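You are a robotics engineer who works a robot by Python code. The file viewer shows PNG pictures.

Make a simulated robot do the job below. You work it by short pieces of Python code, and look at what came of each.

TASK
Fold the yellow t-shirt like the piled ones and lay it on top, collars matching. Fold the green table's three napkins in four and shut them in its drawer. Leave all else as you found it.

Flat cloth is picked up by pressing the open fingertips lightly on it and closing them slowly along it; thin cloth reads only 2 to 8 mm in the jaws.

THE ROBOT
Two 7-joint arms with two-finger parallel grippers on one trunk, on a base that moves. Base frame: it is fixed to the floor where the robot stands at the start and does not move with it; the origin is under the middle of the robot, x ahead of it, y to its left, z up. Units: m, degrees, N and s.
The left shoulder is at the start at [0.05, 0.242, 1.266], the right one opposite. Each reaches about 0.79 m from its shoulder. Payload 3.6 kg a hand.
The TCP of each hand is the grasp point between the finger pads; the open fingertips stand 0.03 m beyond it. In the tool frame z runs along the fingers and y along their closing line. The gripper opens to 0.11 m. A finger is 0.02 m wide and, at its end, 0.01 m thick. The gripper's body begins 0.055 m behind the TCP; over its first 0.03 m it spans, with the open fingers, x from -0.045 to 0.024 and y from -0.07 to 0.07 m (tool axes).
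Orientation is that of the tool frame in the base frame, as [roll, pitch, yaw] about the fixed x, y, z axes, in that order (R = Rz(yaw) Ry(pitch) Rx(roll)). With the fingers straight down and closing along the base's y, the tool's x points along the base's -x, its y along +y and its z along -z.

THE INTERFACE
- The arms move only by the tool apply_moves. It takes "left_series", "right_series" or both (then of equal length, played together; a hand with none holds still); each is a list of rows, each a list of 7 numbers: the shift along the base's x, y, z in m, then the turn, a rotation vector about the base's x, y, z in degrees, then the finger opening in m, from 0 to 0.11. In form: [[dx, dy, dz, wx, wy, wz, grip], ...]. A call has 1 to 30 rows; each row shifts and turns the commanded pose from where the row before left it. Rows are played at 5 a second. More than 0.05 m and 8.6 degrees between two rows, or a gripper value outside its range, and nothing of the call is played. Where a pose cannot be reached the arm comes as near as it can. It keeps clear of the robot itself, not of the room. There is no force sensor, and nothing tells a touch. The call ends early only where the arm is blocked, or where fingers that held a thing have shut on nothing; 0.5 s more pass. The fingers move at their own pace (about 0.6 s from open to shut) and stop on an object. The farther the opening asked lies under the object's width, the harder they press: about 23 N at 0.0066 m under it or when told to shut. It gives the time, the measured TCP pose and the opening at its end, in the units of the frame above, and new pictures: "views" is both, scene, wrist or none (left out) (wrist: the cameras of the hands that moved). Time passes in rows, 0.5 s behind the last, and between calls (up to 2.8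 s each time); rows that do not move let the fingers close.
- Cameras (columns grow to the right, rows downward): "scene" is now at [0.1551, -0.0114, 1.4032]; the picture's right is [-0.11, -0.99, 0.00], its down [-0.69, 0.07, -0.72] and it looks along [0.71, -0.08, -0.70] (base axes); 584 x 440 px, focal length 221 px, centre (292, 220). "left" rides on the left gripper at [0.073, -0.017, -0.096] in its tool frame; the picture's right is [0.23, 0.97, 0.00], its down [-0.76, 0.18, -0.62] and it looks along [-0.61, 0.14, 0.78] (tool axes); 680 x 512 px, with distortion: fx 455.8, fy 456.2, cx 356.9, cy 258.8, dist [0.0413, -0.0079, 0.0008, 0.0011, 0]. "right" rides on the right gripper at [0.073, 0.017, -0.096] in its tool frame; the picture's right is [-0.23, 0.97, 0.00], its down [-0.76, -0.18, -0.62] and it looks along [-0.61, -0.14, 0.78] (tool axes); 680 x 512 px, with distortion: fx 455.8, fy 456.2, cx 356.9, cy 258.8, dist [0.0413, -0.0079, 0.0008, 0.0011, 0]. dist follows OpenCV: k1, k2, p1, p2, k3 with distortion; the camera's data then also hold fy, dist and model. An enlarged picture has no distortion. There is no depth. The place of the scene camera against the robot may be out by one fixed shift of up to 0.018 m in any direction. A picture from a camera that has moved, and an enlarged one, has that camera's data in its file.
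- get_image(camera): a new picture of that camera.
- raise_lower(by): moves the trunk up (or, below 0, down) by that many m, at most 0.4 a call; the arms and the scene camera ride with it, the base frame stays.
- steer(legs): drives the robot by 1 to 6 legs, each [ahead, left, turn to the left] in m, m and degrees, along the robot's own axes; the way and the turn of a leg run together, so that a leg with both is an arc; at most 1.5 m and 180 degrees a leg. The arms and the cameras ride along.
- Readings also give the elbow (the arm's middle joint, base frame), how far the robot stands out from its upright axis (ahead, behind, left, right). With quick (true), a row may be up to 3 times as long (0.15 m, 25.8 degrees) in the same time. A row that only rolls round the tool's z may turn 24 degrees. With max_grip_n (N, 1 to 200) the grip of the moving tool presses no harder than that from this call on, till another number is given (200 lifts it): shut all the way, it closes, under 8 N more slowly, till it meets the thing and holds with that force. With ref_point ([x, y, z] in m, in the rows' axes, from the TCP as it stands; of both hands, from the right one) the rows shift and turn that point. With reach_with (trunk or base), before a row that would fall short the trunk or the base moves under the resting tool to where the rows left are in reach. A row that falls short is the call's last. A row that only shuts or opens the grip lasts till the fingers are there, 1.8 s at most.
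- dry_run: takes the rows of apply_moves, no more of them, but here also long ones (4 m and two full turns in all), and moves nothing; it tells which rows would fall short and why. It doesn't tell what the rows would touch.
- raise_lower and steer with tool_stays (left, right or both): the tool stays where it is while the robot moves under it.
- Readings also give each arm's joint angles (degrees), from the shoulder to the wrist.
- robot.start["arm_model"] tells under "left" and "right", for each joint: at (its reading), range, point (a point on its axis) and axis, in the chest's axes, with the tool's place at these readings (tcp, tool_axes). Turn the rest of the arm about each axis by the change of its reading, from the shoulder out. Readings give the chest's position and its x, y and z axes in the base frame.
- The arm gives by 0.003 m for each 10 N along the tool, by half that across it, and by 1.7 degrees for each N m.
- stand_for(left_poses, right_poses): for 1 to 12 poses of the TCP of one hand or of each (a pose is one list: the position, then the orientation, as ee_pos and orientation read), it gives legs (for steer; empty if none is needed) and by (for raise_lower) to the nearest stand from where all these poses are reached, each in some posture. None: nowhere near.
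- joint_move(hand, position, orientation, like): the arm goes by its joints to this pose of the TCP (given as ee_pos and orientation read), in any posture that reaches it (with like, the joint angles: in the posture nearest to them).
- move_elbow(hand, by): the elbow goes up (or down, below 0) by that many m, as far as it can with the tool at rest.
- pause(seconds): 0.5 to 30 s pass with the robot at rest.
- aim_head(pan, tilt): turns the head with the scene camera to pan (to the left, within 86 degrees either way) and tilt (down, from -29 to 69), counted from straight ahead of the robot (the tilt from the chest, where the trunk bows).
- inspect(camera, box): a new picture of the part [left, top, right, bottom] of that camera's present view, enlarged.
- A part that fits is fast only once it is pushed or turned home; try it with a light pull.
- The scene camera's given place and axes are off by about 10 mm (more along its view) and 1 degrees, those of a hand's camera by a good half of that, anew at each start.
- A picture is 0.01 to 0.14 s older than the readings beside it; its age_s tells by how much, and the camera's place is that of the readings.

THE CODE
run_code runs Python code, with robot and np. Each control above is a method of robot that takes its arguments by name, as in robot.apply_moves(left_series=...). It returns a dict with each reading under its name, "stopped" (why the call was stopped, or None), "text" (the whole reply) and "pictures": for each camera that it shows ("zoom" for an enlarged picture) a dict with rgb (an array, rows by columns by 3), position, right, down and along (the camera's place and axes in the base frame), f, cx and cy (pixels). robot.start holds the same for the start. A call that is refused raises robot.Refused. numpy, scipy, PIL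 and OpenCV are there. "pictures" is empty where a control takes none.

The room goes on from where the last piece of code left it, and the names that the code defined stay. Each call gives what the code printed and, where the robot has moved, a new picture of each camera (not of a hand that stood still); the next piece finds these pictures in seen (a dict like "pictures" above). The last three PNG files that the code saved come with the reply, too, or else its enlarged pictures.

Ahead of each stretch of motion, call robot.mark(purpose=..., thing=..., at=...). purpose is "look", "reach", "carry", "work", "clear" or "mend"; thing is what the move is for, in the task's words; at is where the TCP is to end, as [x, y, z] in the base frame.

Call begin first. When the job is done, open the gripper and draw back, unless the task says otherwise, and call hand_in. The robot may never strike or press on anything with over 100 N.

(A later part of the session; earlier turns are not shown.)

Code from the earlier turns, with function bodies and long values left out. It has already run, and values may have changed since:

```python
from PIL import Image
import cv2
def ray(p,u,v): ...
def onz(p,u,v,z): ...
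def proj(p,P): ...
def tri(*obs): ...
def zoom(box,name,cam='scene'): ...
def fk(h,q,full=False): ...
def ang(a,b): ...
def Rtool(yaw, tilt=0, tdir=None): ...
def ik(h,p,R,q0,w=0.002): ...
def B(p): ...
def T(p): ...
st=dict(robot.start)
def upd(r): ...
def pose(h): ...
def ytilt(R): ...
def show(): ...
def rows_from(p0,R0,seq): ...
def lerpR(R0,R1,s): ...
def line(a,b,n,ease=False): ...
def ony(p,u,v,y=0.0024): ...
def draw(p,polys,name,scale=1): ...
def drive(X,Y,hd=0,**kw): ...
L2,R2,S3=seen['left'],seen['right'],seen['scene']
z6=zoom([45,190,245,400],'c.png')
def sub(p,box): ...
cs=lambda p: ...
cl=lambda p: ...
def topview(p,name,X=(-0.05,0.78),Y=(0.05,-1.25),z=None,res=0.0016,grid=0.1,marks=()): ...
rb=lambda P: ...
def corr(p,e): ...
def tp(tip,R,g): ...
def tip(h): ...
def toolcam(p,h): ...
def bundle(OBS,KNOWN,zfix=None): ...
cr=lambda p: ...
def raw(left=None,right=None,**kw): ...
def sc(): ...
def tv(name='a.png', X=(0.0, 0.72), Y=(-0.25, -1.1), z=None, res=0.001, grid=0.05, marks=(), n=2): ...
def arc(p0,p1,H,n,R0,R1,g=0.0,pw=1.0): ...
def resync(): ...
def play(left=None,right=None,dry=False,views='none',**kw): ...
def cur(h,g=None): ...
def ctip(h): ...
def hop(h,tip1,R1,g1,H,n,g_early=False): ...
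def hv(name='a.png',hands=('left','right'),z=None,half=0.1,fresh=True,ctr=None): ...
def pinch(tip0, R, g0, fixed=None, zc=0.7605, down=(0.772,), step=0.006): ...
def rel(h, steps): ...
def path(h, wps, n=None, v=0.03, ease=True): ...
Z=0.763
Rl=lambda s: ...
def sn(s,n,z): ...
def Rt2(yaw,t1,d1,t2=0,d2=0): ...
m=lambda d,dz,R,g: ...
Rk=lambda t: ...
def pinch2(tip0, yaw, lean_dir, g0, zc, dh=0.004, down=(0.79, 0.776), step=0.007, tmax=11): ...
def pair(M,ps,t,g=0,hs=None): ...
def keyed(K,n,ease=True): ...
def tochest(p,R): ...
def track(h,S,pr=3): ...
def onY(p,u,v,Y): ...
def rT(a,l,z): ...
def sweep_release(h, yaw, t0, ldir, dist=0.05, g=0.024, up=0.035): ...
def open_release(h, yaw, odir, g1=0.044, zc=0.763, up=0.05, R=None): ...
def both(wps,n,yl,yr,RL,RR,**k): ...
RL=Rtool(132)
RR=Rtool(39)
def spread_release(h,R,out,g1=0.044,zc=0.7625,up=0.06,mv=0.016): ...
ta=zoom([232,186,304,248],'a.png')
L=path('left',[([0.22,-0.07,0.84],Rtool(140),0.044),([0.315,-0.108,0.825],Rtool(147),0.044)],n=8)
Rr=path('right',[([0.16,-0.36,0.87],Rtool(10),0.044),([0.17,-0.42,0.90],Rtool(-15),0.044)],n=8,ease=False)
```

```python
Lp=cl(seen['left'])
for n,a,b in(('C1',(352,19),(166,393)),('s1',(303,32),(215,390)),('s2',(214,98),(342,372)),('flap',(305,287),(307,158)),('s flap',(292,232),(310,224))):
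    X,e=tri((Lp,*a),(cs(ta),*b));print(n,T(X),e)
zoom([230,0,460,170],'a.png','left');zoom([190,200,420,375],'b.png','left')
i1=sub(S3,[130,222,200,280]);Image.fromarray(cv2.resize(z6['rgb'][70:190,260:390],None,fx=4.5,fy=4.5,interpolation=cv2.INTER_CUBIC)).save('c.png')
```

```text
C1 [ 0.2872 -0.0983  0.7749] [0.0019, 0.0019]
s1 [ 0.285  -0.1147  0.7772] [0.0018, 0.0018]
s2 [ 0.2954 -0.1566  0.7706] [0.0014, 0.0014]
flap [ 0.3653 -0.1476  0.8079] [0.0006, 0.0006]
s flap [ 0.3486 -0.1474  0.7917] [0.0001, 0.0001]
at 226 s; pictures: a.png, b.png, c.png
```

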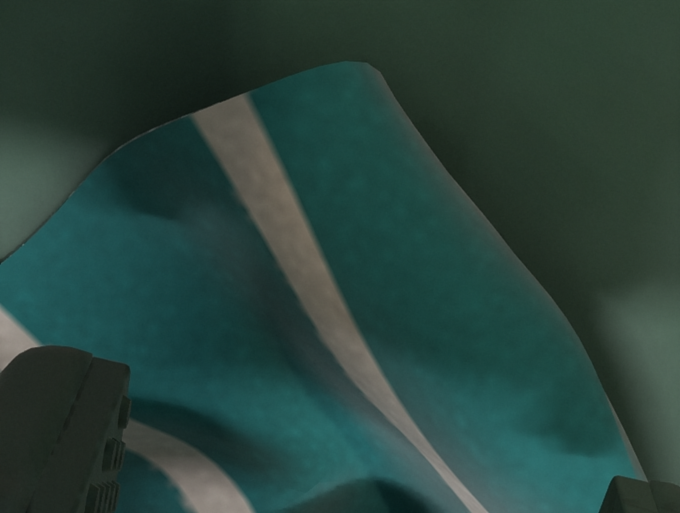

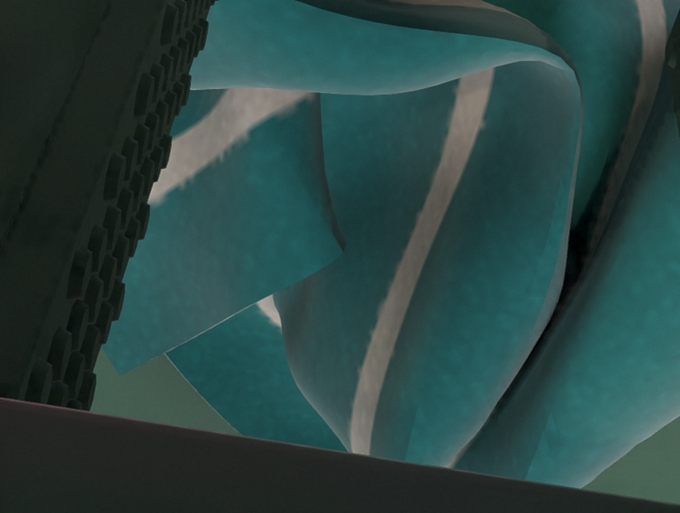

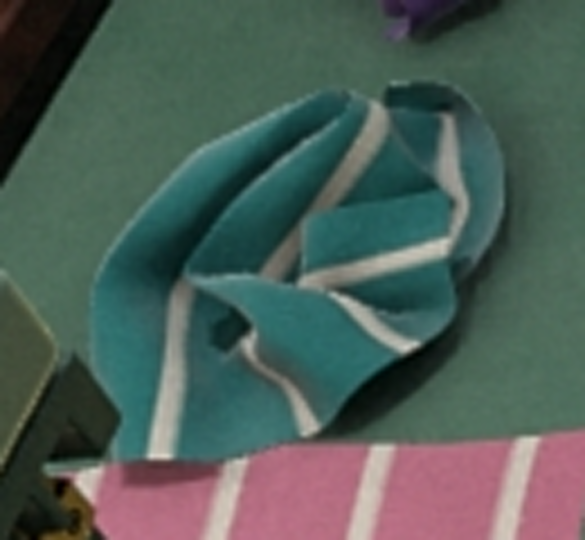

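```python
Lteal=Lp
X,e=tri((Lp,231,327),(cs(z6),360,113.3));print('corner',T(X),e)
for n,a,b in(('s4 end',(225,278),(360,124.5)),('ridge top',(383,222),(302,131))):
    X,e=tri((Lp,*a),(cs(z6),*b));print(n,T(X),e)
Rr=path('right',[([0.27,-0.30,0.89],Rtool(-55,5,0),0.04),([0.36,-0.19,0.855],Rtool(-90,10,0),0.04)],n=10,ease=False)
L=path('left',[([0.27,-0.03,0.87],Rtool(118),0.044),([0.22,0.03,0.89],Rtool(90),0.044)],n=10,ease=False)
robot.mark(purpose='reach',thing='teal napkin, raised corner',at=B([0.36,-0.19,0.82]).tolist())
if play(left=L,right=Rr,dry=True): play(left=L,right=Rr);show();zoom([200,60,480,280],'a.png','right')
```

```text
corner [ 0.385  -0.1943  0.7964] [0.0, 0.0]
s4 end [ 0.3705 -0.193   0.7813] [0.0019, 0.0019]
ridge top [ 0.3532 -0.1108  0.7968] [0.0004, 0.0004]
every row is in reach
t 228.7 stopped None | robot T [-0.3706 -0.1471] 0.1 chest T [-0.2641 -0.1481  1.0504] bow 17.2 trunk [-0.163, 0.6] [0.77, 0.3, 0.46, 0.3]
left tcp [0.2199 0.0296 0.9205] tip [0.22   0.0295 0.8905] (np.float64(90.0), np.float64(0.3), np.float64(-45.0)) grip 0.044 q [108.7, 33.6, -80.2, 87.7, 134.7, -125.0, 8.0] elbow [0.0298 0.243  1.0569]
right tcp [ 0.3542 -0.1891  0.8846] tip [ 0.3593 -0.1892  0.855 ] (np.float64(-90.2), np.float64(9.7), np.float64(-0.0)) grip 0.0409 q [110.9, -11.5, -96.4, 16.7, -117.4, 99.7, 87.8] elbow [ 0.054  -0.2994  1.061 ]
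at 229 s; pictures: scene, right, left, a.png
```

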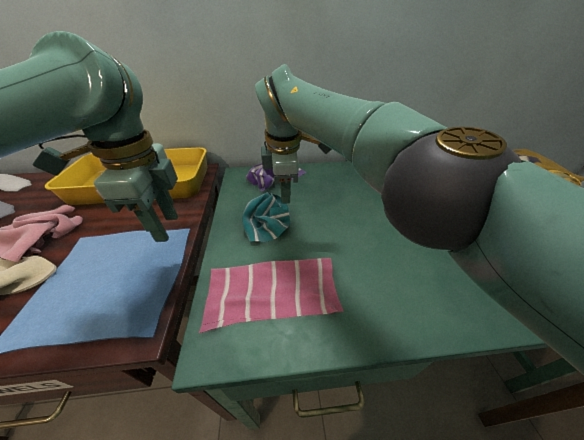

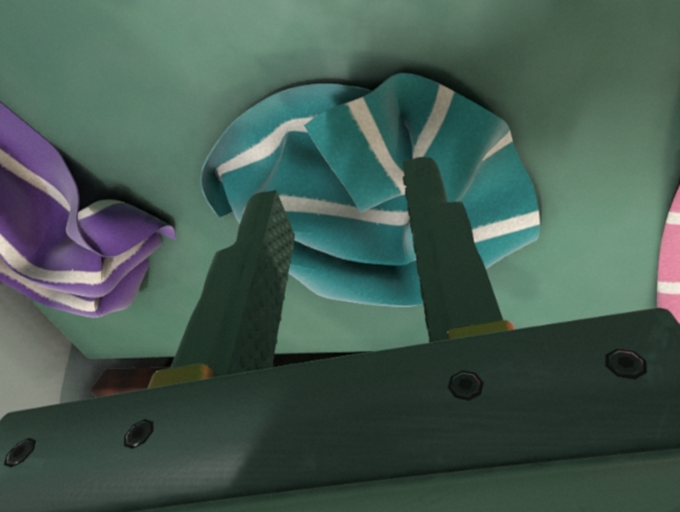

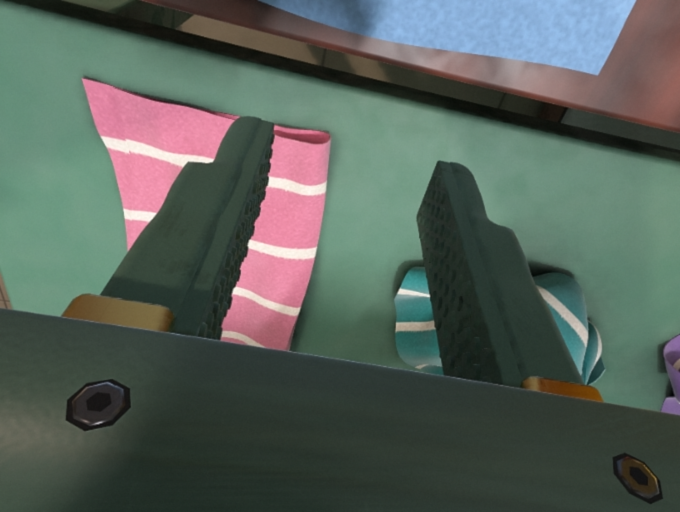

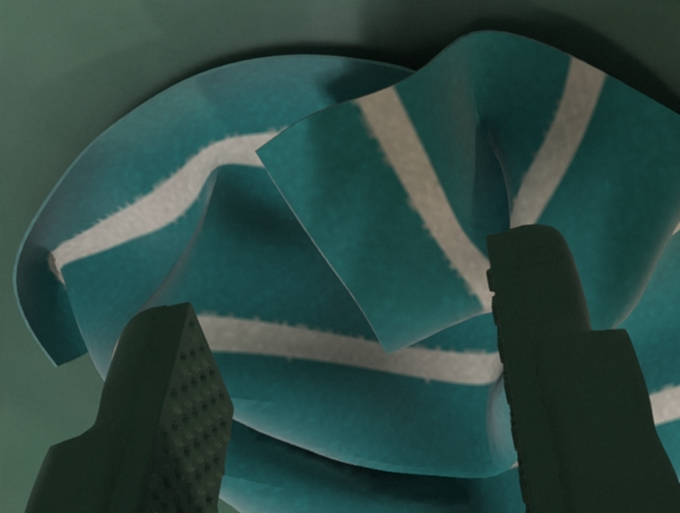

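```python
Rp=cr(seen['right']);ra=cr(zoom([200,60,480,280],'a.png','right'))
for n,obs in (('corner',[(ra,255,150),(Lteal,231,327),(cs(z6),360,113.3)]),('kink',[(ra,388,350),(Lteal,306,286)]),('s4 end',[(ra,376,92),(cs(z6),360,124.5),(cs(ta),441,197)]),('s3 end',[(ra,588,65),(cs(ta),432,293)]),('valley',[(ra,440,55),(cs(ta),447,232)])):
    X,e=tri(*obs);print(n,T(X),e)
RR=Rtool(-67,14,23)
Rr=path('right',[([0.371,-0.185,0.825],Rtool(-72,13,18),0.04),([0.3725,-0.1845,0.795],RR,0.04),([0.372,-0.185,0.779],RR,0.04)],n=7)
Rr+=[tp([0.372,-0.185,0.779],RR,g) for g in(0.03,0.02,0.012,0,0)]
play(right=Rr,dry=True)
```

```text
corner [ 0.3875 -0.1943  0.7955] [0.0027, 0.0017, 0.0016]
kink [ 0.3727 -0.1498  0.7999] [0.0018, 0.0018]
s4 end [ 0.3675 -0.1963  0.7855] [0.0007, 0.0014, 0.001]
s3 end [ 0.3289 -0.1896  0.7717] [0.0003, 0.0003]
valley [ 0.356  -0.1979  0.7763] [0.0007, 0.0007]
every row is in reach
at 229 s; pictures: scene, a.png
```

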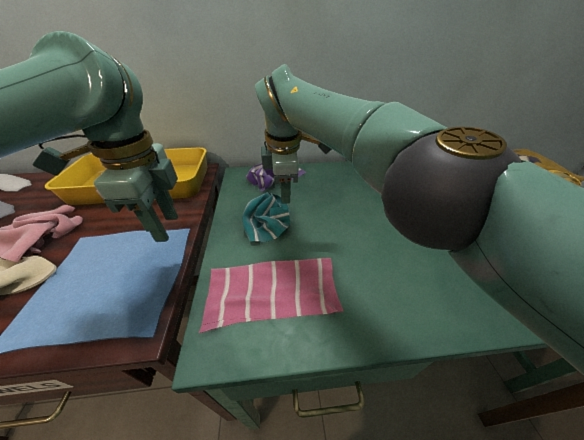

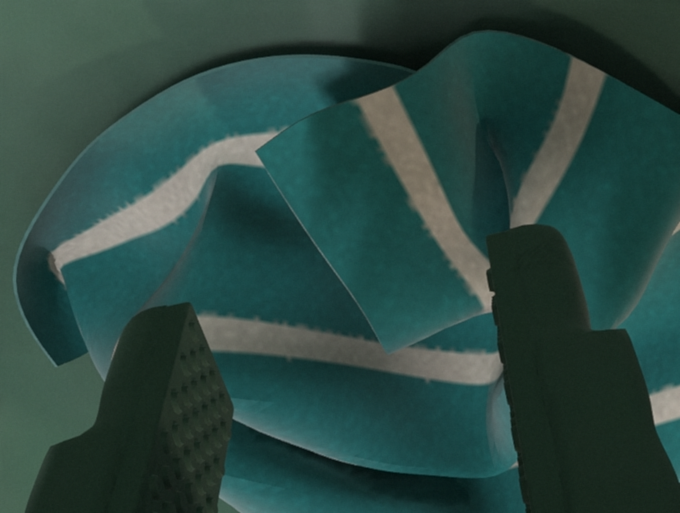

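```python
c=np.array([0.376,-0.184,0.776]);d=np.array([-0.92,-0.39,0])
Rr=path('right',[([0.374,-0.185,0.825],Rtool(-72,13,18),0.044),([0.3765,-0.1838,0.795],RR,0.044),(c,RR,0.044)],n=7)
Rr+=[tp(c+d*(0.044-max(g,0.003))*0.35+[0,0,-0.003*(0.044-g)/0.044],RR,g) for g in(0.036,0.028,0.02,0.012,0,0)]
p,R,g=Rr[-1];Rr+=[(p+[-a,-a*0.5,b],R,0) for a,b in((0.001,0.012),(0.005,0.03),(0.012,0.05))]
if play(right=Rr,dry=True): play(right=Rr);show();zoom([230,150,330,250],'a.png')
```

```text
every row is in reach
t 232.4 stopped None | robot T [-0.3705 -0.147 ] 0.2 chest T [-0.2637 -0.1477  1.0495] bow 17.3 trunk [-0.163, 0.6] [0.76, 0.3, 0.46, 0.31]
left tcp [0.22   0.0301 0.9203] tip [0.2201 0.03   0.8903] (np.float64(90.1), np.float64(0.3), np.float64(-45.0)) grip 0.044 q [108.9, 33.6, -80.3, 87.7, 134.9, -125.1, 8.2] elbow [0.0298 0.243  1.0569]
right tcp [ 0.3439 -0.1981  0.8532] tip [ 0.3505 -0.1954  0.8241] (np.float64(-67.0), np.float64(13.9), np.float64(23.0)) grip 0.0018 q [109.1, 4.9, -96.2, 47.3, -115.0, 87.7, 84.2] elbow [ 0.0676 -0.3873  1.0511]
at 232 s; pictures: scene, right, a.png
```

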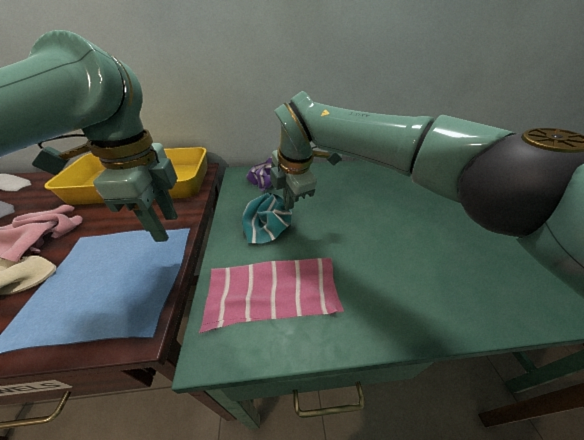

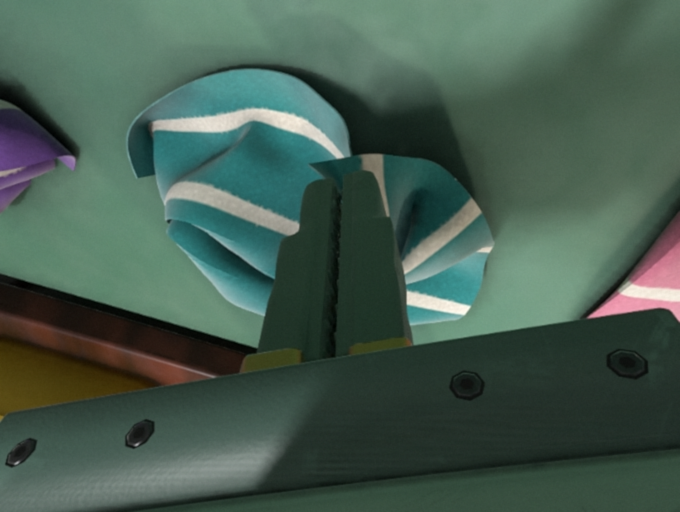

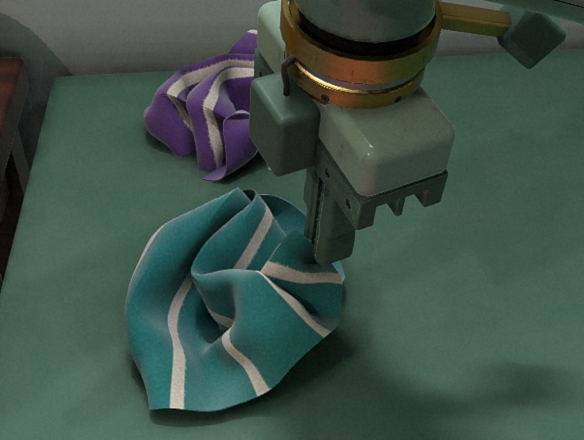

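```python
Rr=path('right',[([0.34,-0.23,0.93],Rtool(-74,16,15),0),([0.29,-0.29,1.05],Rtool(-84,18,8),0),([0.23,-0.33,1.135],Rtool(-90,18,0),0)],n=12)
robot.mark(purpose='carry',thing='teal napkin, shake it out to hang',at=B([0.22,-0.57,1.165]).tolist())
if play(right=Rr,dry=True):
    play(right=Rr);drive(-0.37,-0.40,0);resync();show()
```

```text
every row is in reach
t 237.0 stopped None | robot T [-0.3682 -0.4038] 0.2 chest T [-0.2639 -0.4032  1.0495] bow 17.3 trunk [-0.163, 0.6] [0.65, 0.3, 0.46, 0.44]
left tcp [ 0.2204 -0.2267  0.9205] tip [ 0.2204 -0.2266  0.8905] (np.float64(89.8), np.float64(0.2), np.float64(63.0)) grip 0.044 q [109.0, 33.5, -80.4, 87.7, 134.9, -125.3, 8.3] elbow [ 0.031  -0.0116  1.0569]
right tcp [ 0.2208 -0.5866  1.1635] tip [ 0.23   -0.5866  1.1349] (np.float64(-90.0), np.float64(17.7), np.float64(-0.0)) grip 0.002 q [148.4, 29.0, -98.0, 75.3, -113.4, 122.3, 93.9] elbow [-0.0281 -0.7687  1.23  ]
at 237 s; pictures: scene, right, left
```

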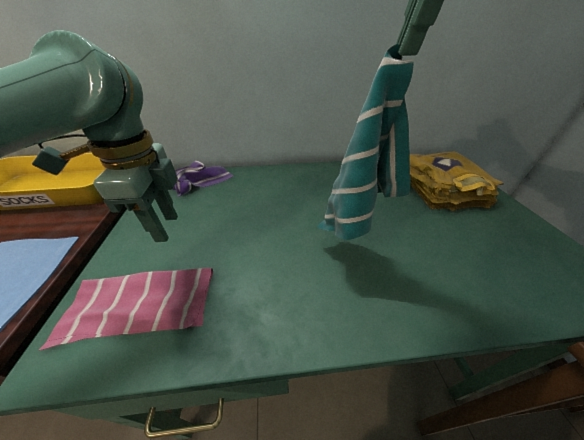

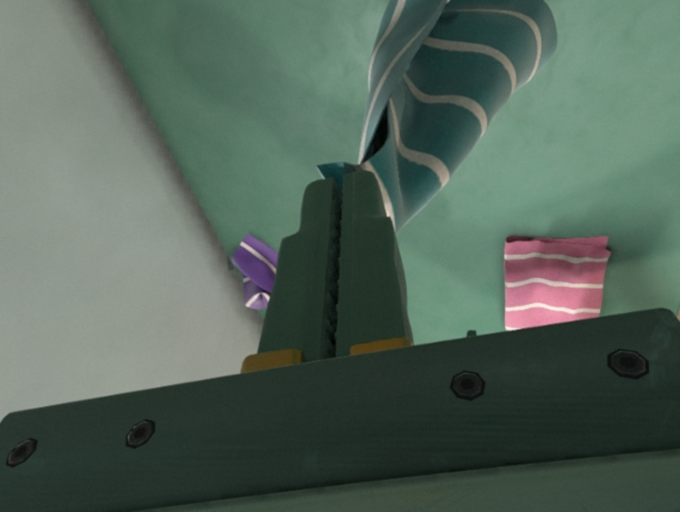

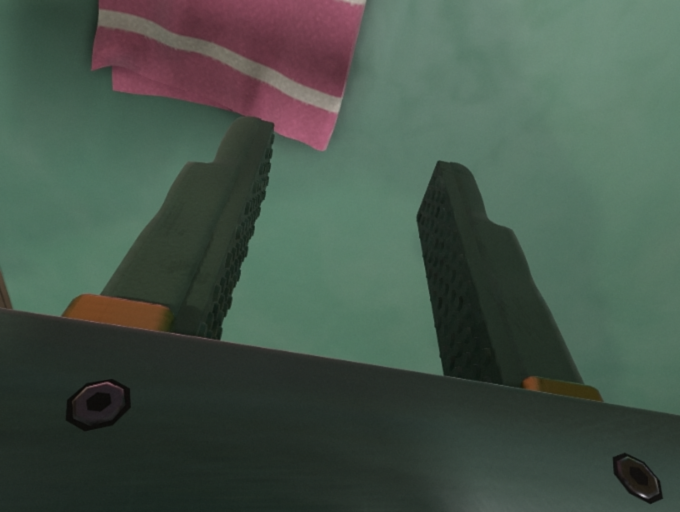

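```python
upd(robot.pause(seconds=1.5))
sa=zoom([290,35,450,250],'a.png');sb=zoom([310,150,430,250],'b.png');ra=zoom([330,0,600,240],'c.png','right')
```

```text
at 242 s; pictures: scene, a.png, b.png, c.png
```

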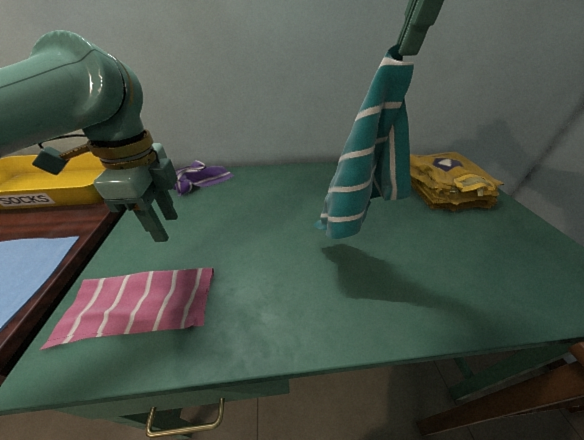

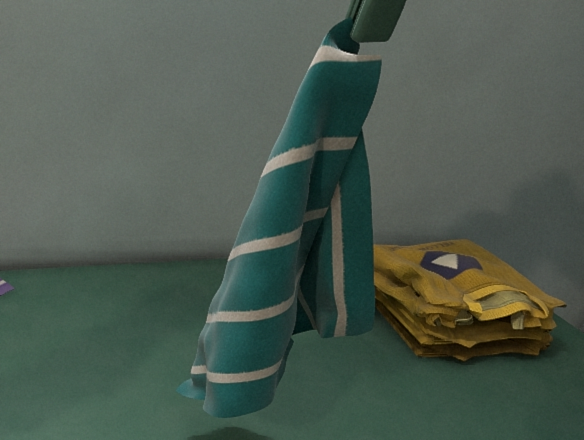

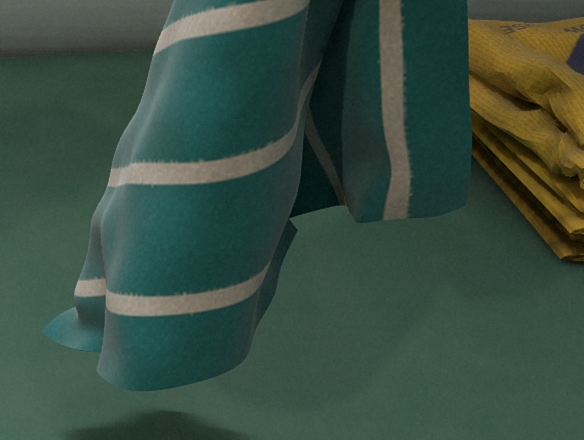

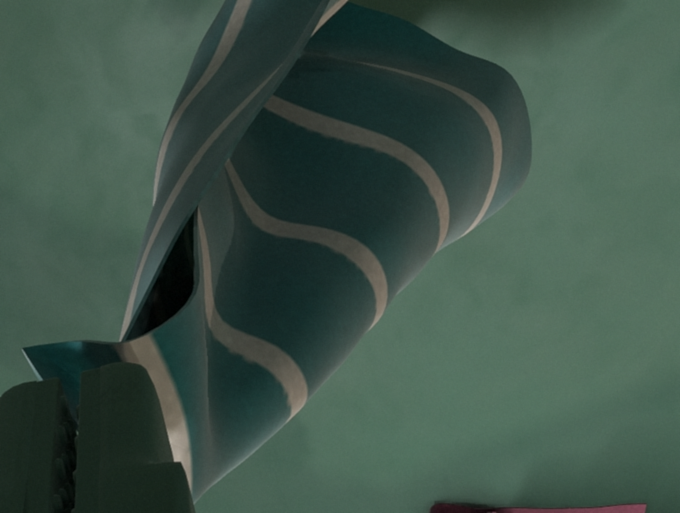

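```python
Rr=path('right',[([0.235,-0.57,1.13],Rtool(-125,14,0),0),([0.24,-0.55,1.118],Rtool(-152,10,0),0),([0.24,-0.545,1.078],Rtool(-152,10,0),0)],n=14)
robot.mark(purpose='work',thing='teal napkin, present a second corner',at=B([0.235,-0.545,1.108]).tolist())
if play(right=Rr,dry=True):
    play(right=Rr);show();sa=zoom([280,60,440,280],'a.png');sb=zoom([300,160,420,260],'b.png')
```

```text
every row is in reach
t 244.7 stopped None | robot T [-0.3682 -0.4038] 0.2 chest T [-0.2636 -0.4008  1.0496] bow 17.3 trunk [-0.163, 0.6] [0.65, 0.3, 0.46, 0.4]
left tcp [ 0.2206 -0.2244  0.9199] tip [ 0.2207 -0.2244  0.8899] (np.float64(89.9), np.float64(0.1), np.float64(-0.0)) grip 0.044 q [109.0, 33.6, -80.4, 87.7, 134.9, -125.2, 8.3] elbow [ 0.0312 -0.0109  1.0569]
right tcp [ 0.2353 -0.5422  1.1081] tip [ 0.2405 -0.5422  1.0786] (np.float64(-151.5), np.float64(10.0), np.float64(-0.0)) grip 0.002 q [138.0, 22.7, -92.3, 70.9, -118.7, 126.9, 156.1] elbow [ 0.0115 -0.737   1.1961]
at 245 s; pictures: scene, right, a.png, b.png
```

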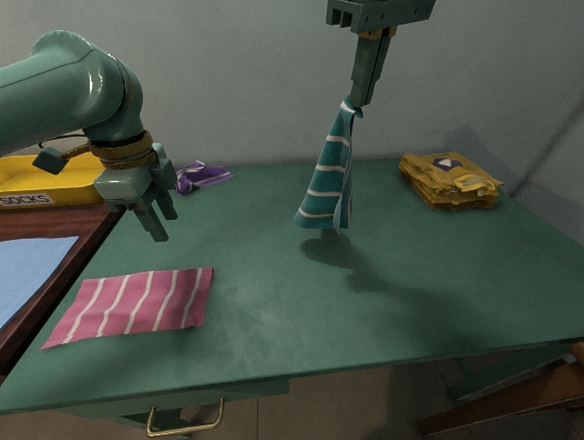

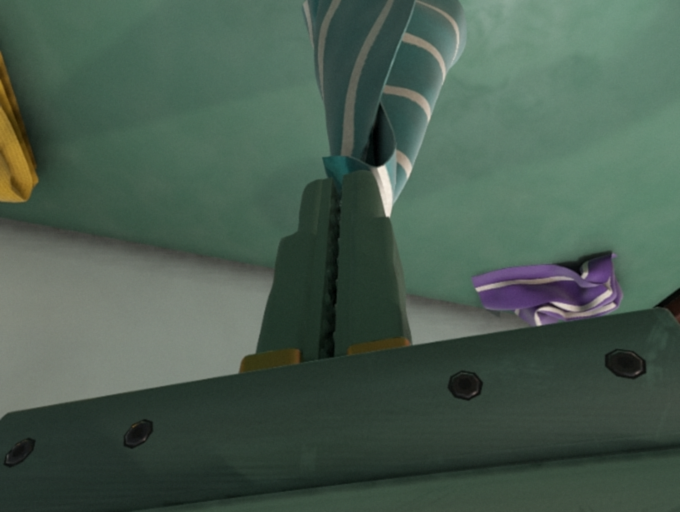

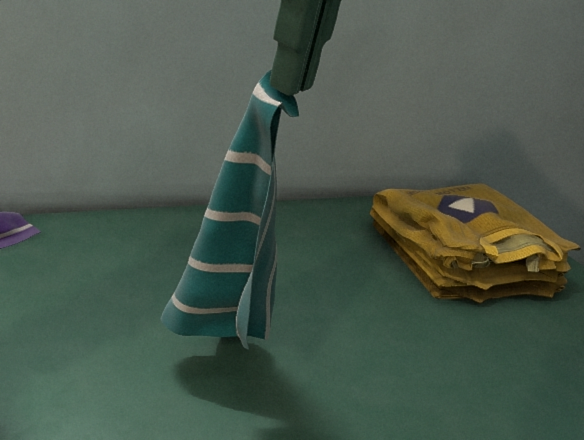

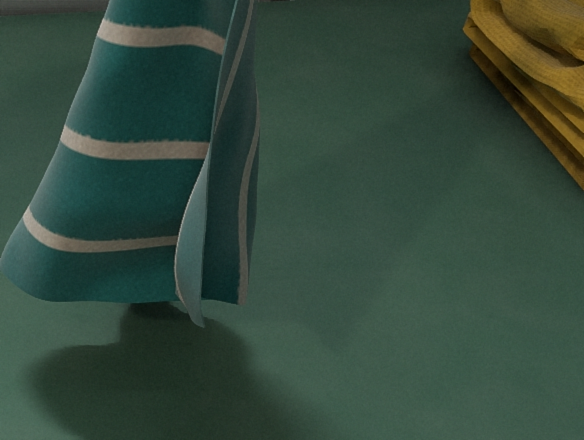

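```python
t0=ctip('right');n=30;Rr=[]
for i in range(1,n+1):
    s=i/n;e=s
    z=1.118 if 0.12<s<0.85 else (t0[2]+(1.118-t0[2])*s/0.12 if s<=0.12 else 1.118-(s-0.85)/0.15*0.03)
    Rr.append(tp([0.24-0.02*s,-0.543-0.012*s,z],Rtool(-152+255*e,10*max(0,1-s*1.2),0),0))
L=path('left',[([0.215,-0.36,0.89],Rtool(95,50,-85),0.05)],n=8,ease=False)
L=[cur('left')]*(n-len(L))+L
if play(left=L,right=Rr,dry=True):
    play(left=L,right=Rr);upd(robot.pause(seconds=1.0));show();sa=zoom([270,60,440,290],'a.png');la=robot.get_image(camera='left')['pictures']['left']
```

```text
every row is in reach
t 252.8 stopped None | robot T [-0.3682 -0.4038] 0.2 chest T [-0.2638 -0.4008  1.0497] bow 17.3 trunk [-0.163, 0.6] [0.65, 0.3, 0.48, 0.39]
left tcp [ 0.2132 -0.3345  0.9094] tip [ 0.2152 -0.3574  0.8901] (np.float64(95.3), np.float64(49.9), np.float64(-85.0)) grip 0.0499 q [80.8, 35.4, -54.0, 95.8, 120.8, -81.7, -11.5] elbow [0.0024 0.0014 0.9401]
right tcp [ 0.2205 -0.5517  1.1179] tip [ 0.2203 -0.5517  1.0879] (np.float64(103.1), np.float64(0.2), np.float64(167.0)) grip 0.002 q [148.6, 17.8, -113.9, 62.3, -95.6, 125.9, -107.7] elbow [-0.0092 -0.7123  1.2371]
at 253 s; pictures: scene, right, left, a.png
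```

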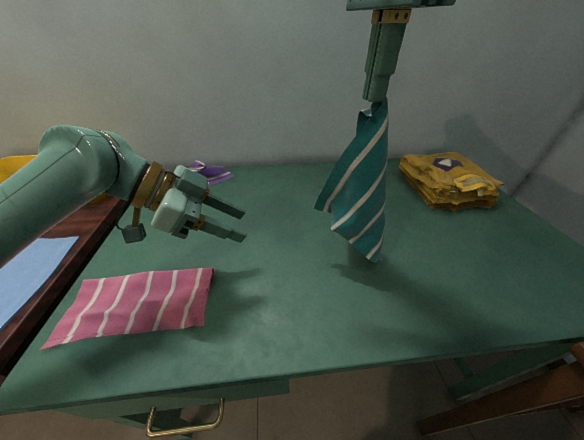

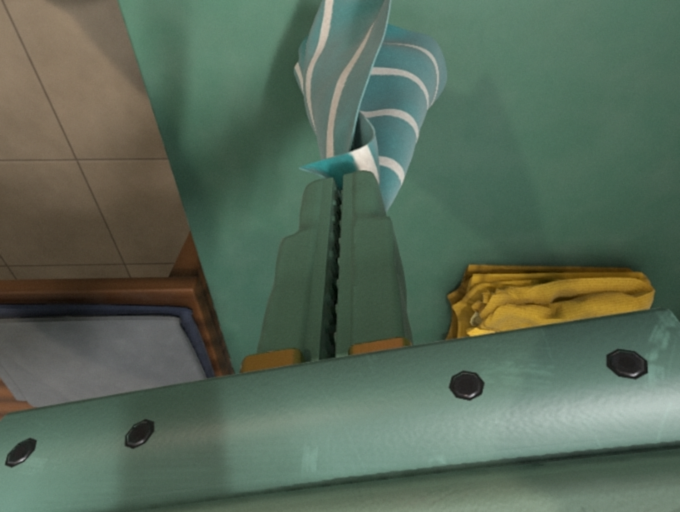

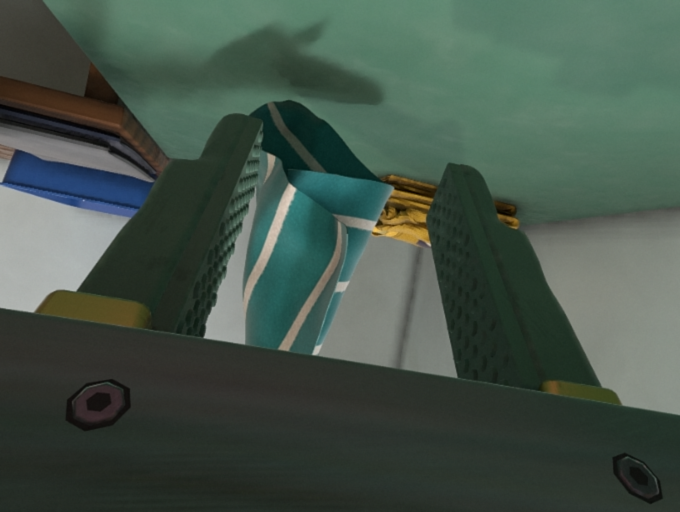

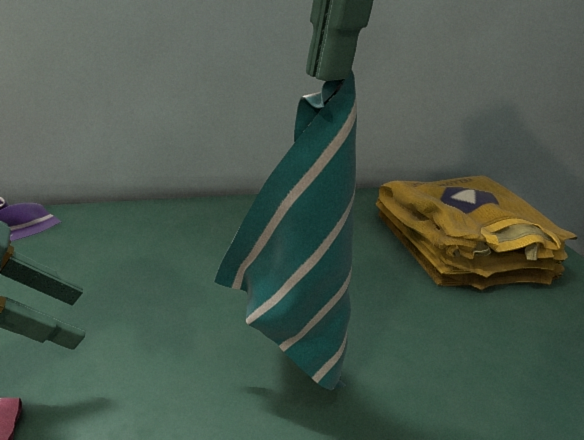

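```python
import inspect as _i
show()
```

```text
t 252.8 stopped None | robot T [-0.3682 -0.4038] 0.2 chest T [-0.2638 -0.4008  1.0497] bow 17.3 trunk [-0.163, 0.6] [0.65, 0.3, 0.48, 0.39]
left tcp [ 0.2132 -0.3345  0.9094] tip [ 0.2152 -0.3574  0.8901] (np.float64(95.3), np.float64(49.9), np.float64(-85.0)) grip 0.0499 q [80.8, 35.4, -54.0, 95.8, 120.8, -81.7, -11.5] elbow [0.0024 0.0014 0.9401]
right tcp [ 0.2205 -0.5517  1.1179] tip [ 0.2203 -0.5517  1.0879] (np.float64(103.1), np.float64(0.2), np.float64(167.0)) grip 0.002 q [148.6, 17.8, -113.9, 62.3, -95.6, 125.9, -107.7] elbow [-0.0092 -0.7123  1.2371]
at 253 s; pictures: none, as the robot has not moved
```

```python
sa=zoom([270,60,440,290],'a.png')
la=robot.get_image(camera='left')['pictures']['left'];Image.fromarray(la['rgb']).save('b.png')
lz=zoom([260,140,460,290],'c.png','left')
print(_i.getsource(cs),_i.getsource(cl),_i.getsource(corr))
```

```text
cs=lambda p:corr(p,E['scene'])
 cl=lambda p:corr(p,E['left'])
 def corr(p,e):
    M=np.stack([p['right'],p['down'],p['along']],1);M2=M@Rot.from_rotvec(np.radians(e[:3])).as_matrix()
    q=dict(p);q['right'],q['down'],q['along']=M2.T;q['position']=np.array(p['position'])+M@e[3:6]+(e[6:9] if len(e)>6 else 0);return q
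at 254 s; pictures: a.png, b.png, c.png
```

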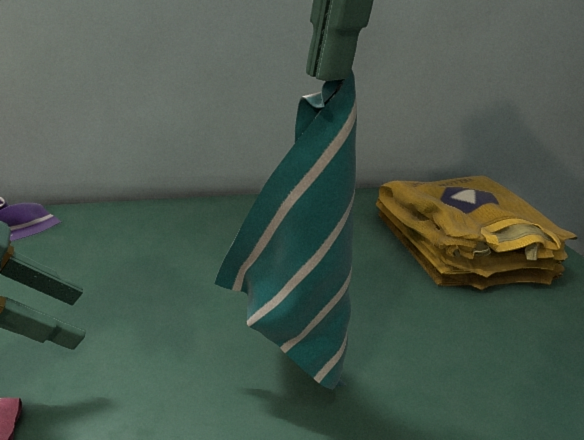

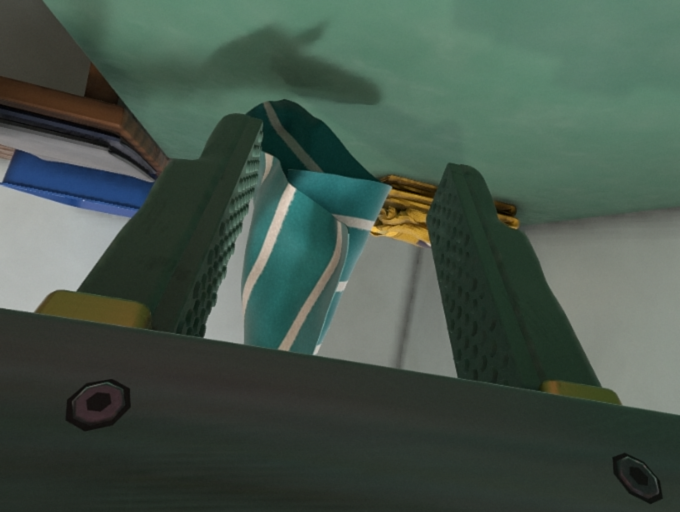

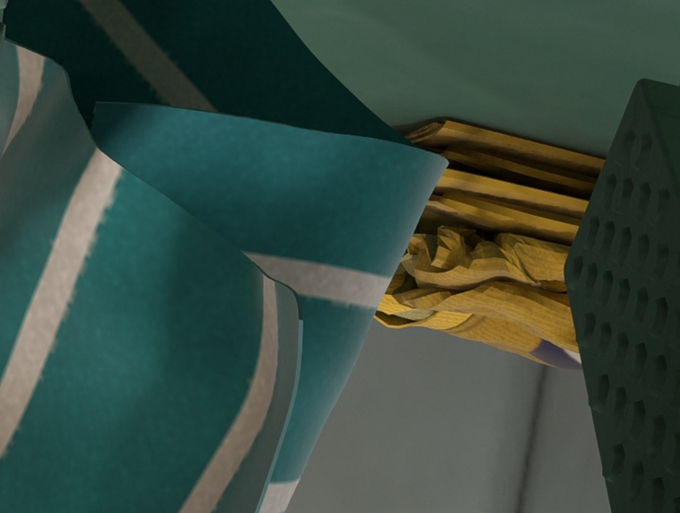

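```python
for nm,a,b in [('corner',(215,284),(302,320)),('corner2',(215,284),(296,292)),('stripe1',(236,291),(268,277)),('stripe2',(250,324),(105,152))]:
    X,e=tri((cs(sa),*a),(cl(lz),*b));print(nm,T(X).round(4),e)
print(lz.keys(), lz.get('dist'))
```

```text
corner [ 0.244  -0.4906  0.8958] [0.0002, 0.0002]
corner2 [ 0.2437 -0.4909  0.8931] [0.0025, 0.0025]
stripe1 [ 0.2406 -0.512   0.8875] [0.0003, 0.0003]
stripe2 [ 0.2082 -0.5204  0.8708] [0.0008, 0.0008]
dict_keys(['position', 'right', 'down', 'along', 'f', 'cx', 'cy', 'age_s', 'rgb']) None
at 254 s; pictures: none, as the robot has not moved
```

```python
RLc=Rtool(90,56,-90)
tg=np.array([0.2415,-0.521,0.898])
L=path('left',[([0.241,-0.45,0.905],RLc,0.036),(tg,RLc,0.032)],n=9)
if play(left=L,dry=True):
    robot.mark(purpose='reach',thing='teal napkin',at=list(B(tg)))
    play(left=L);show()
    zoom([270,60,440,290],'a.png');Image.fromarray(robot.get_image(camera='left')['pictures']['left']['rgb']).save('b.png')
```

```text
every row is in reach
t 256.6 stopped None | robot T [-0.3682 -0.4038] 0.2 chest T [-0.2638 -0.4011  1.0497] bow 17.3 trunk [-0.163, 0.6] [0.67, 0.3, 0.34, 0.39]
left tcp [ 0.2418 -0.4943  0.9142] tip [ 0.2417 -0.5192  0.8975] (np.float64(89.6), np.float64(56.1), np.float64(-90.0)) grip 0.033 q [84.8, 8.9, -56.2, 72.7, 114.4, -76.3, -19.2] elbow [ 0.0492 -0.1346  0.9401]
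right tcp [ 0.2205 -0.5519  1.1178] tip [ 0.2204 -0.552   1.0878] (np.float64(103.1), np.float64(0.2), np.float64(-167.0)) grip 0.002 q [148.6, 17.8, -113.9, 62.3, -95.6, 125.9, -107.7] elbow [-0.0092 -0.7123  1.2371]
at 257 s; pictures: scene, left, a.png, b.png
```

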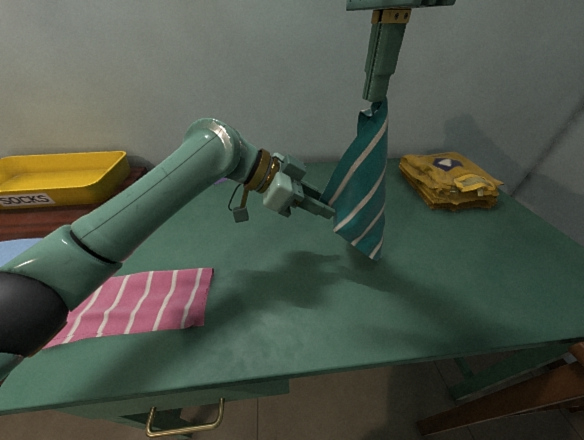

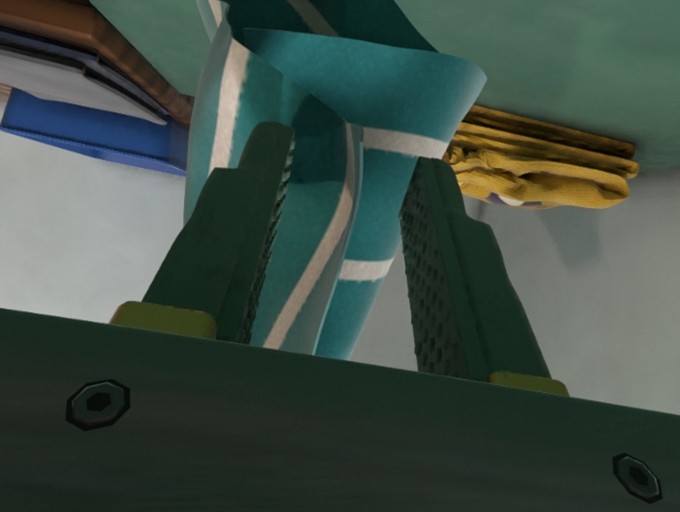

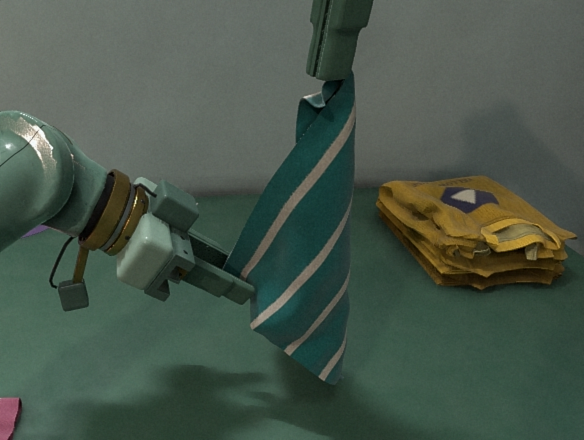

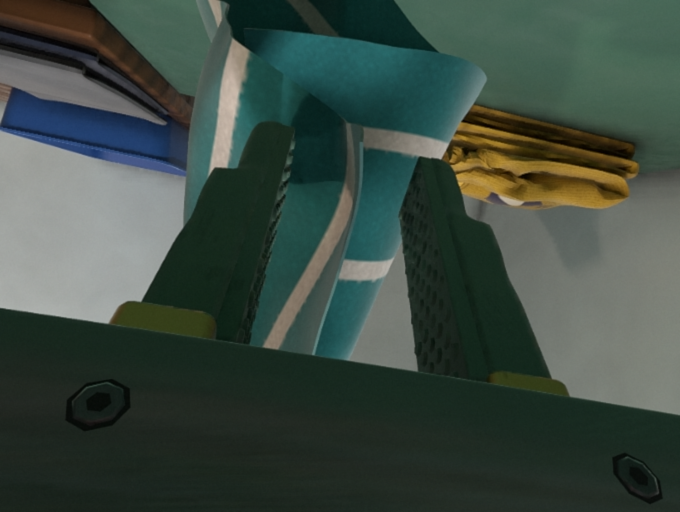

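```python
t0=ctip('left');r0=ctip('right')
cl_=[tp(t0,RLc,0)]*2
robot.mark(purpose='reach',thing='teal napkin',at=list(B(t0)))
play(left=cl_);print(st['left_grip_width'])
n=26;L=[];Rr=[]
r1=np.array([0.17,-0.58,1.04]);v0=t0-r0;a0=np.arctan2(v0[1],-v0[2]);rad0=np.hypot(v0[1],v0[2])
for i in range(1,n+1):
    u=i/n;s=3*u*u-2*u**3;s=0.5*u+0.5*s
    r=r0+(r1-r0)*s;a=a0+(np.pi/2-a0)*s;rad=rad0+(0.208-rad0)*u*u
    Rr.append(tp(r,Rtool(103-193*u),0))
    L.append(tp(r+[v0[0]*(1-s),rad*np.sin(a),-rad*np.cos(a)],Rtool(90,56*(1-s),-90),0))
ok=play(left=L,right=Rr,dry=True)
if ok and st['left_grip_width']>0.001:
    robot.mark(purpose='work',thing='teal napkin',at=list(B(L[-1][0])))
    play(left=L,right=Rr);show();zoom([170,40,450,300],'a.png')
```

```text
0.0018
every row is in reach
t 263.4 stopped None | robot T [-0.3682 -0.4038] 0.2 chest T [-0.2639 -0.4009  1.0497] bow 17.3 trunk [-0.163, 0.6] [0.6, 0.3, 0.34, 0.46]
left tcp [ 0.1701 -0.3693  1.0696] tip [ 0.1702 -0.3695  1.0396] (np.float64(90.3), np.float64(0.4), np.float64(-56.0)) grip 0.0018 q [132.7, 11.8, -86.8, 75.1, 159.7, -130.4, 24.5] elbow [ 0.0355 -0.1241  1.18  ]
right tcp [ 0.171  -0.5774  1.0696] tip [ 0.1711 -0.5774  1.0396] (np.float64(-89.7), np.float64(0.2), np.float64(0.0)) grip 0.0018 q [141.8, 33.3, -100.5, 87.8, -105.3, 124.3, 100.5] elbow [-0.0161 -0.79    1.196 ]
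at 263 s; pictures: scene, right, left, a.png
```

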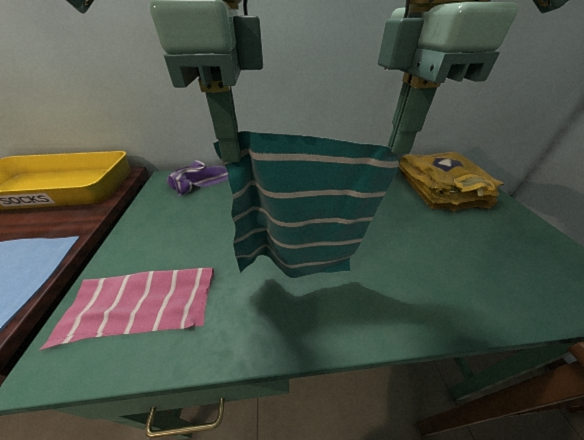

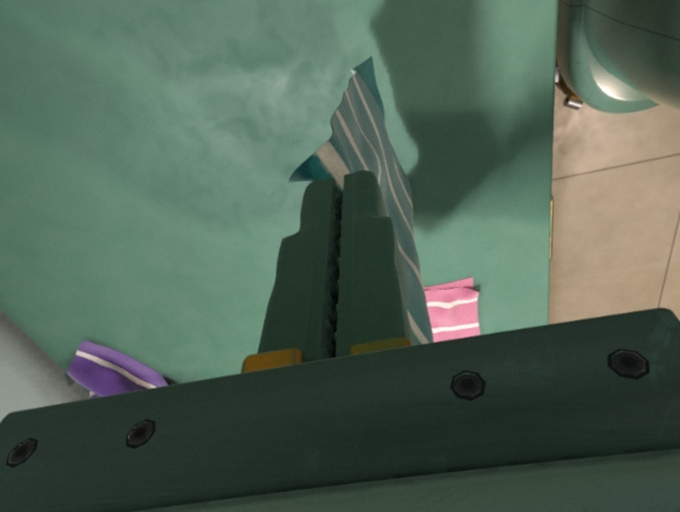

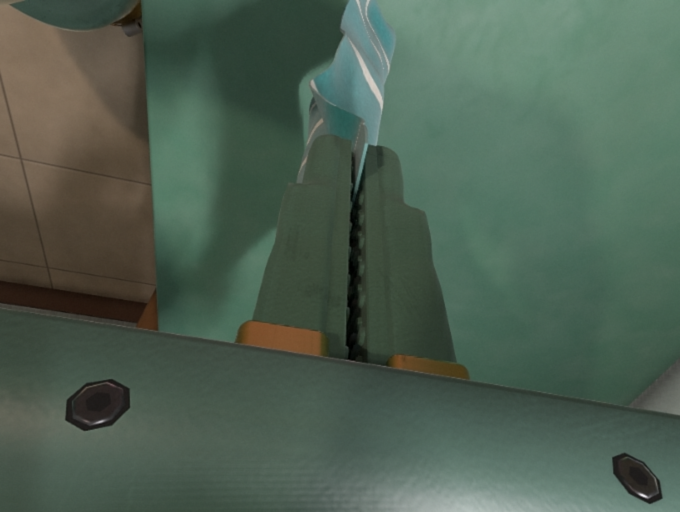

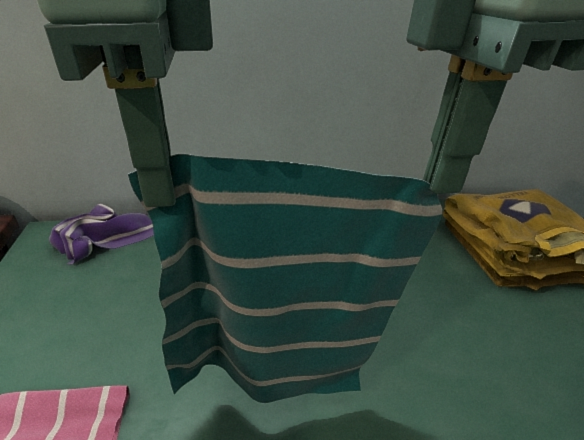

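```python
sa=zoom([200,110,420,290],'a.png')
ra=zoom([240,30,460,230],'b.png','right')
sb=zoom([350,120,430,190],'c.png')
```

```text
at 264 s; pictures: a.png, b.png, c.png
```

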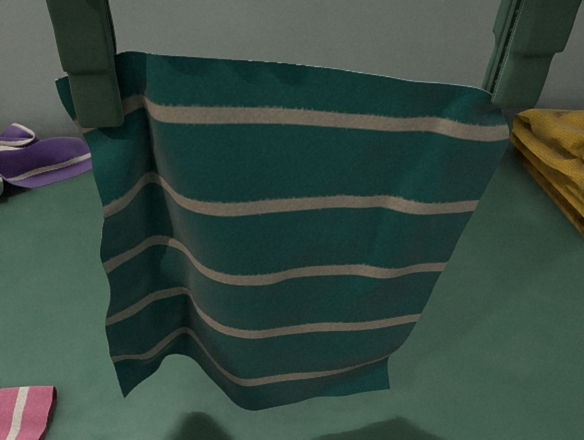

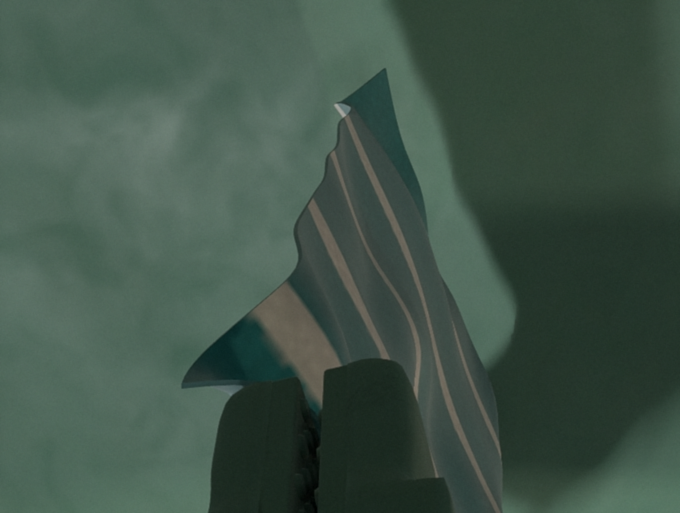

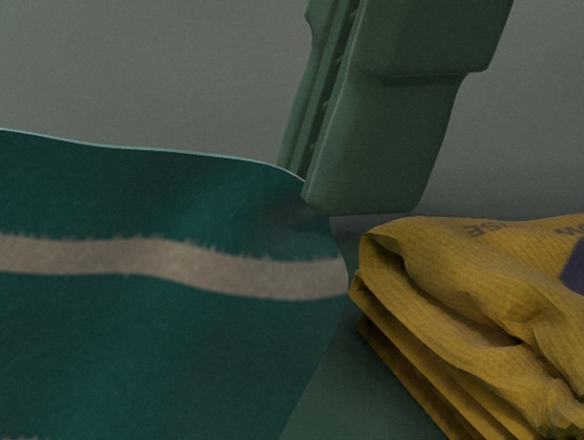

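```python
X,e=tri((cs(sa),388,389),(cr(ra),385,68));print('LR',T(X).round(4),e)
for z in (1.04,1.03,1.02): print('UR',z,T(onz(cr(ra),182,385,z)).round(4))
def onX(p,u,v,X):
    o,d=ray(p,u,v);o2=T(o);d2=T(o+d)-o2;return o2+d2*(X-o2[0])/d2[0]
for nm,uv in dict(UL=(55,79),top1=(147,54),top2=(300,67),top3=(490,92),LL=(124,398),Lm=(250,410),s1L=(78,128),s1R=(510,132)).items(): print(nm,onX(cs(sa),*uv,0.17).round(4))
la=robot.get_image(camera='left')['pictures']['left'];lz=zoom([270,0,470,150],'a.png','left')
```

```text
LR [ 0.1676 -0.5539  0.7966] [0.002, 0.002]
UR 1.04 [ 0.1887 -0.5888  1.04  ]
UR 1.03 [ 0.1916 -0.5838  1.03  ]
UR 1.02 [ 0.1946 -0.5788  1.02  ]
UL [ 0.17   -0.3515  1.0611]
top1 [ 0.17   -0.3945  1.0706]
top2 [ 0.17   -0.465   1.0616]
top3 [ 0.17   -0.5635  1.0445]
LL [ 0.17   -0.3444  0.8144]
Lm [ 0.17   -0.4406  0.7835]
s1L [ 0.17   -0.3567  1.0364]
s1R [ 0.17   -0.5817  1.0214]
at 264 s; pictures: a.png
```

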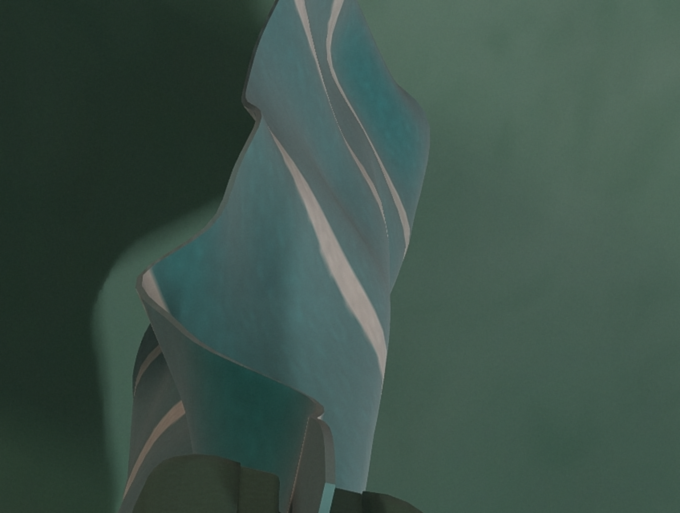

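```python
def sl(wl,wr,n,yawl=90,yawr=-90,ease=True):
    # waypoints (x,y,h,forward tilt)
    f=lambda h,w,yaw:path(h,[([x,y,Z+hh],Rtool(yaw,t,0),0) for x,y,hh,t in w],n=n,ease=ease)
    return f('left',wl,yawl),f('right',wr,yawr)
print(Z)
yl,yr=-0.340,-0.557
w=[(0.10,0.262,0),(0.075,0.25,0),(0.10,0.228,0),(0.17,0.19,0),(0.235,0.145,0),(0.25,0.125,0)]
L,Rr=sl([(x,yl,h-0.016,t) for x,h,t in w],[(x,yr,h,t) for x,h,t in w],20)
play(left=L,right=Rr,dry=True)
for t in (25,40):
    w2=w+[(0.2,0.11,t/2),(0.12,0.02,t)]
    L2,R2=sl([(x,yl,h,t) for x,h,t in w2],[(x,yr,h,t) for x,h,t in w2],28)
    play(left=L2,right=R2,dry=True)
```

```text
0.763
every row is in reach
every row is in reach
right hand would fall short: row 27, 28 (row 27: joint 5, 7 at its end (1 is at the shoulder); short by 0.009 m and 1.0 degrees; another posture of the arm reaches the last pose; with reach_with the robot looks for a place from which the rows are in reach)
at 264 s; pictures: scene
```

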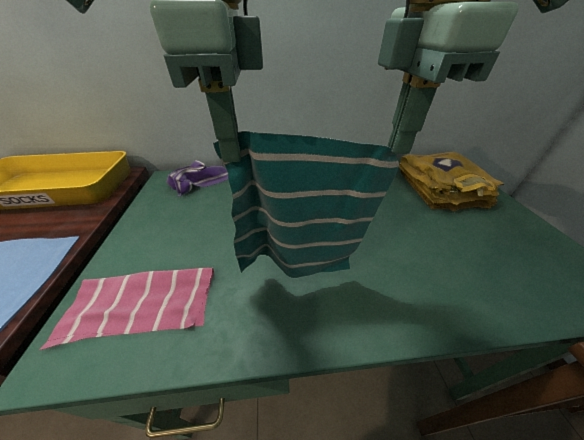

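```python
robot.mark(purpose='work',thing='teal napkin',at=list(B(L[-1][0])))
play(left=L,right=Rr);show()
tv('a.png',X=(0.0,0.35),Y=(-0.2,-0.7))
sa=zoom([200,170,420,350],'b.png')
```

```text
t 268.1 stopped None | robot T [-0.3682 -0.4038] 0.2 chest T [-0.2637 -0.4009  1.0493] bow 17.3 trunk [-0.163, 0.6] [0.68, 0.3, 0.35, 0.42]
left tcp [ 0.2496 -0.3378  0.902 ] tip [ 0.2496 -0.3378  0.872 ] (np.float64(90.3), np.float64(0.0), np.float64(0.0)) grip 0.0018 q [109.4, 13.2, -84.0, 69.2, 130.2, -119.5, 7.0] elbow [ 0.065  -0.117   1.0581]
right tcp [ 0.25   -0.5544  0.9184] tip [ 0.2499 -0.5545  0.8884] (np.float64(-89.8), np.float64(0.1), np.float64(-135.0)) grip 0.0018 q [121.6, 25.8, -101.3, 76.5, -110.4, 107.2, 104.7] elbow [ 0.0396 -0.753   1.1111]
at 268 s; pictures: scene, right, left, a.png, b.png
```

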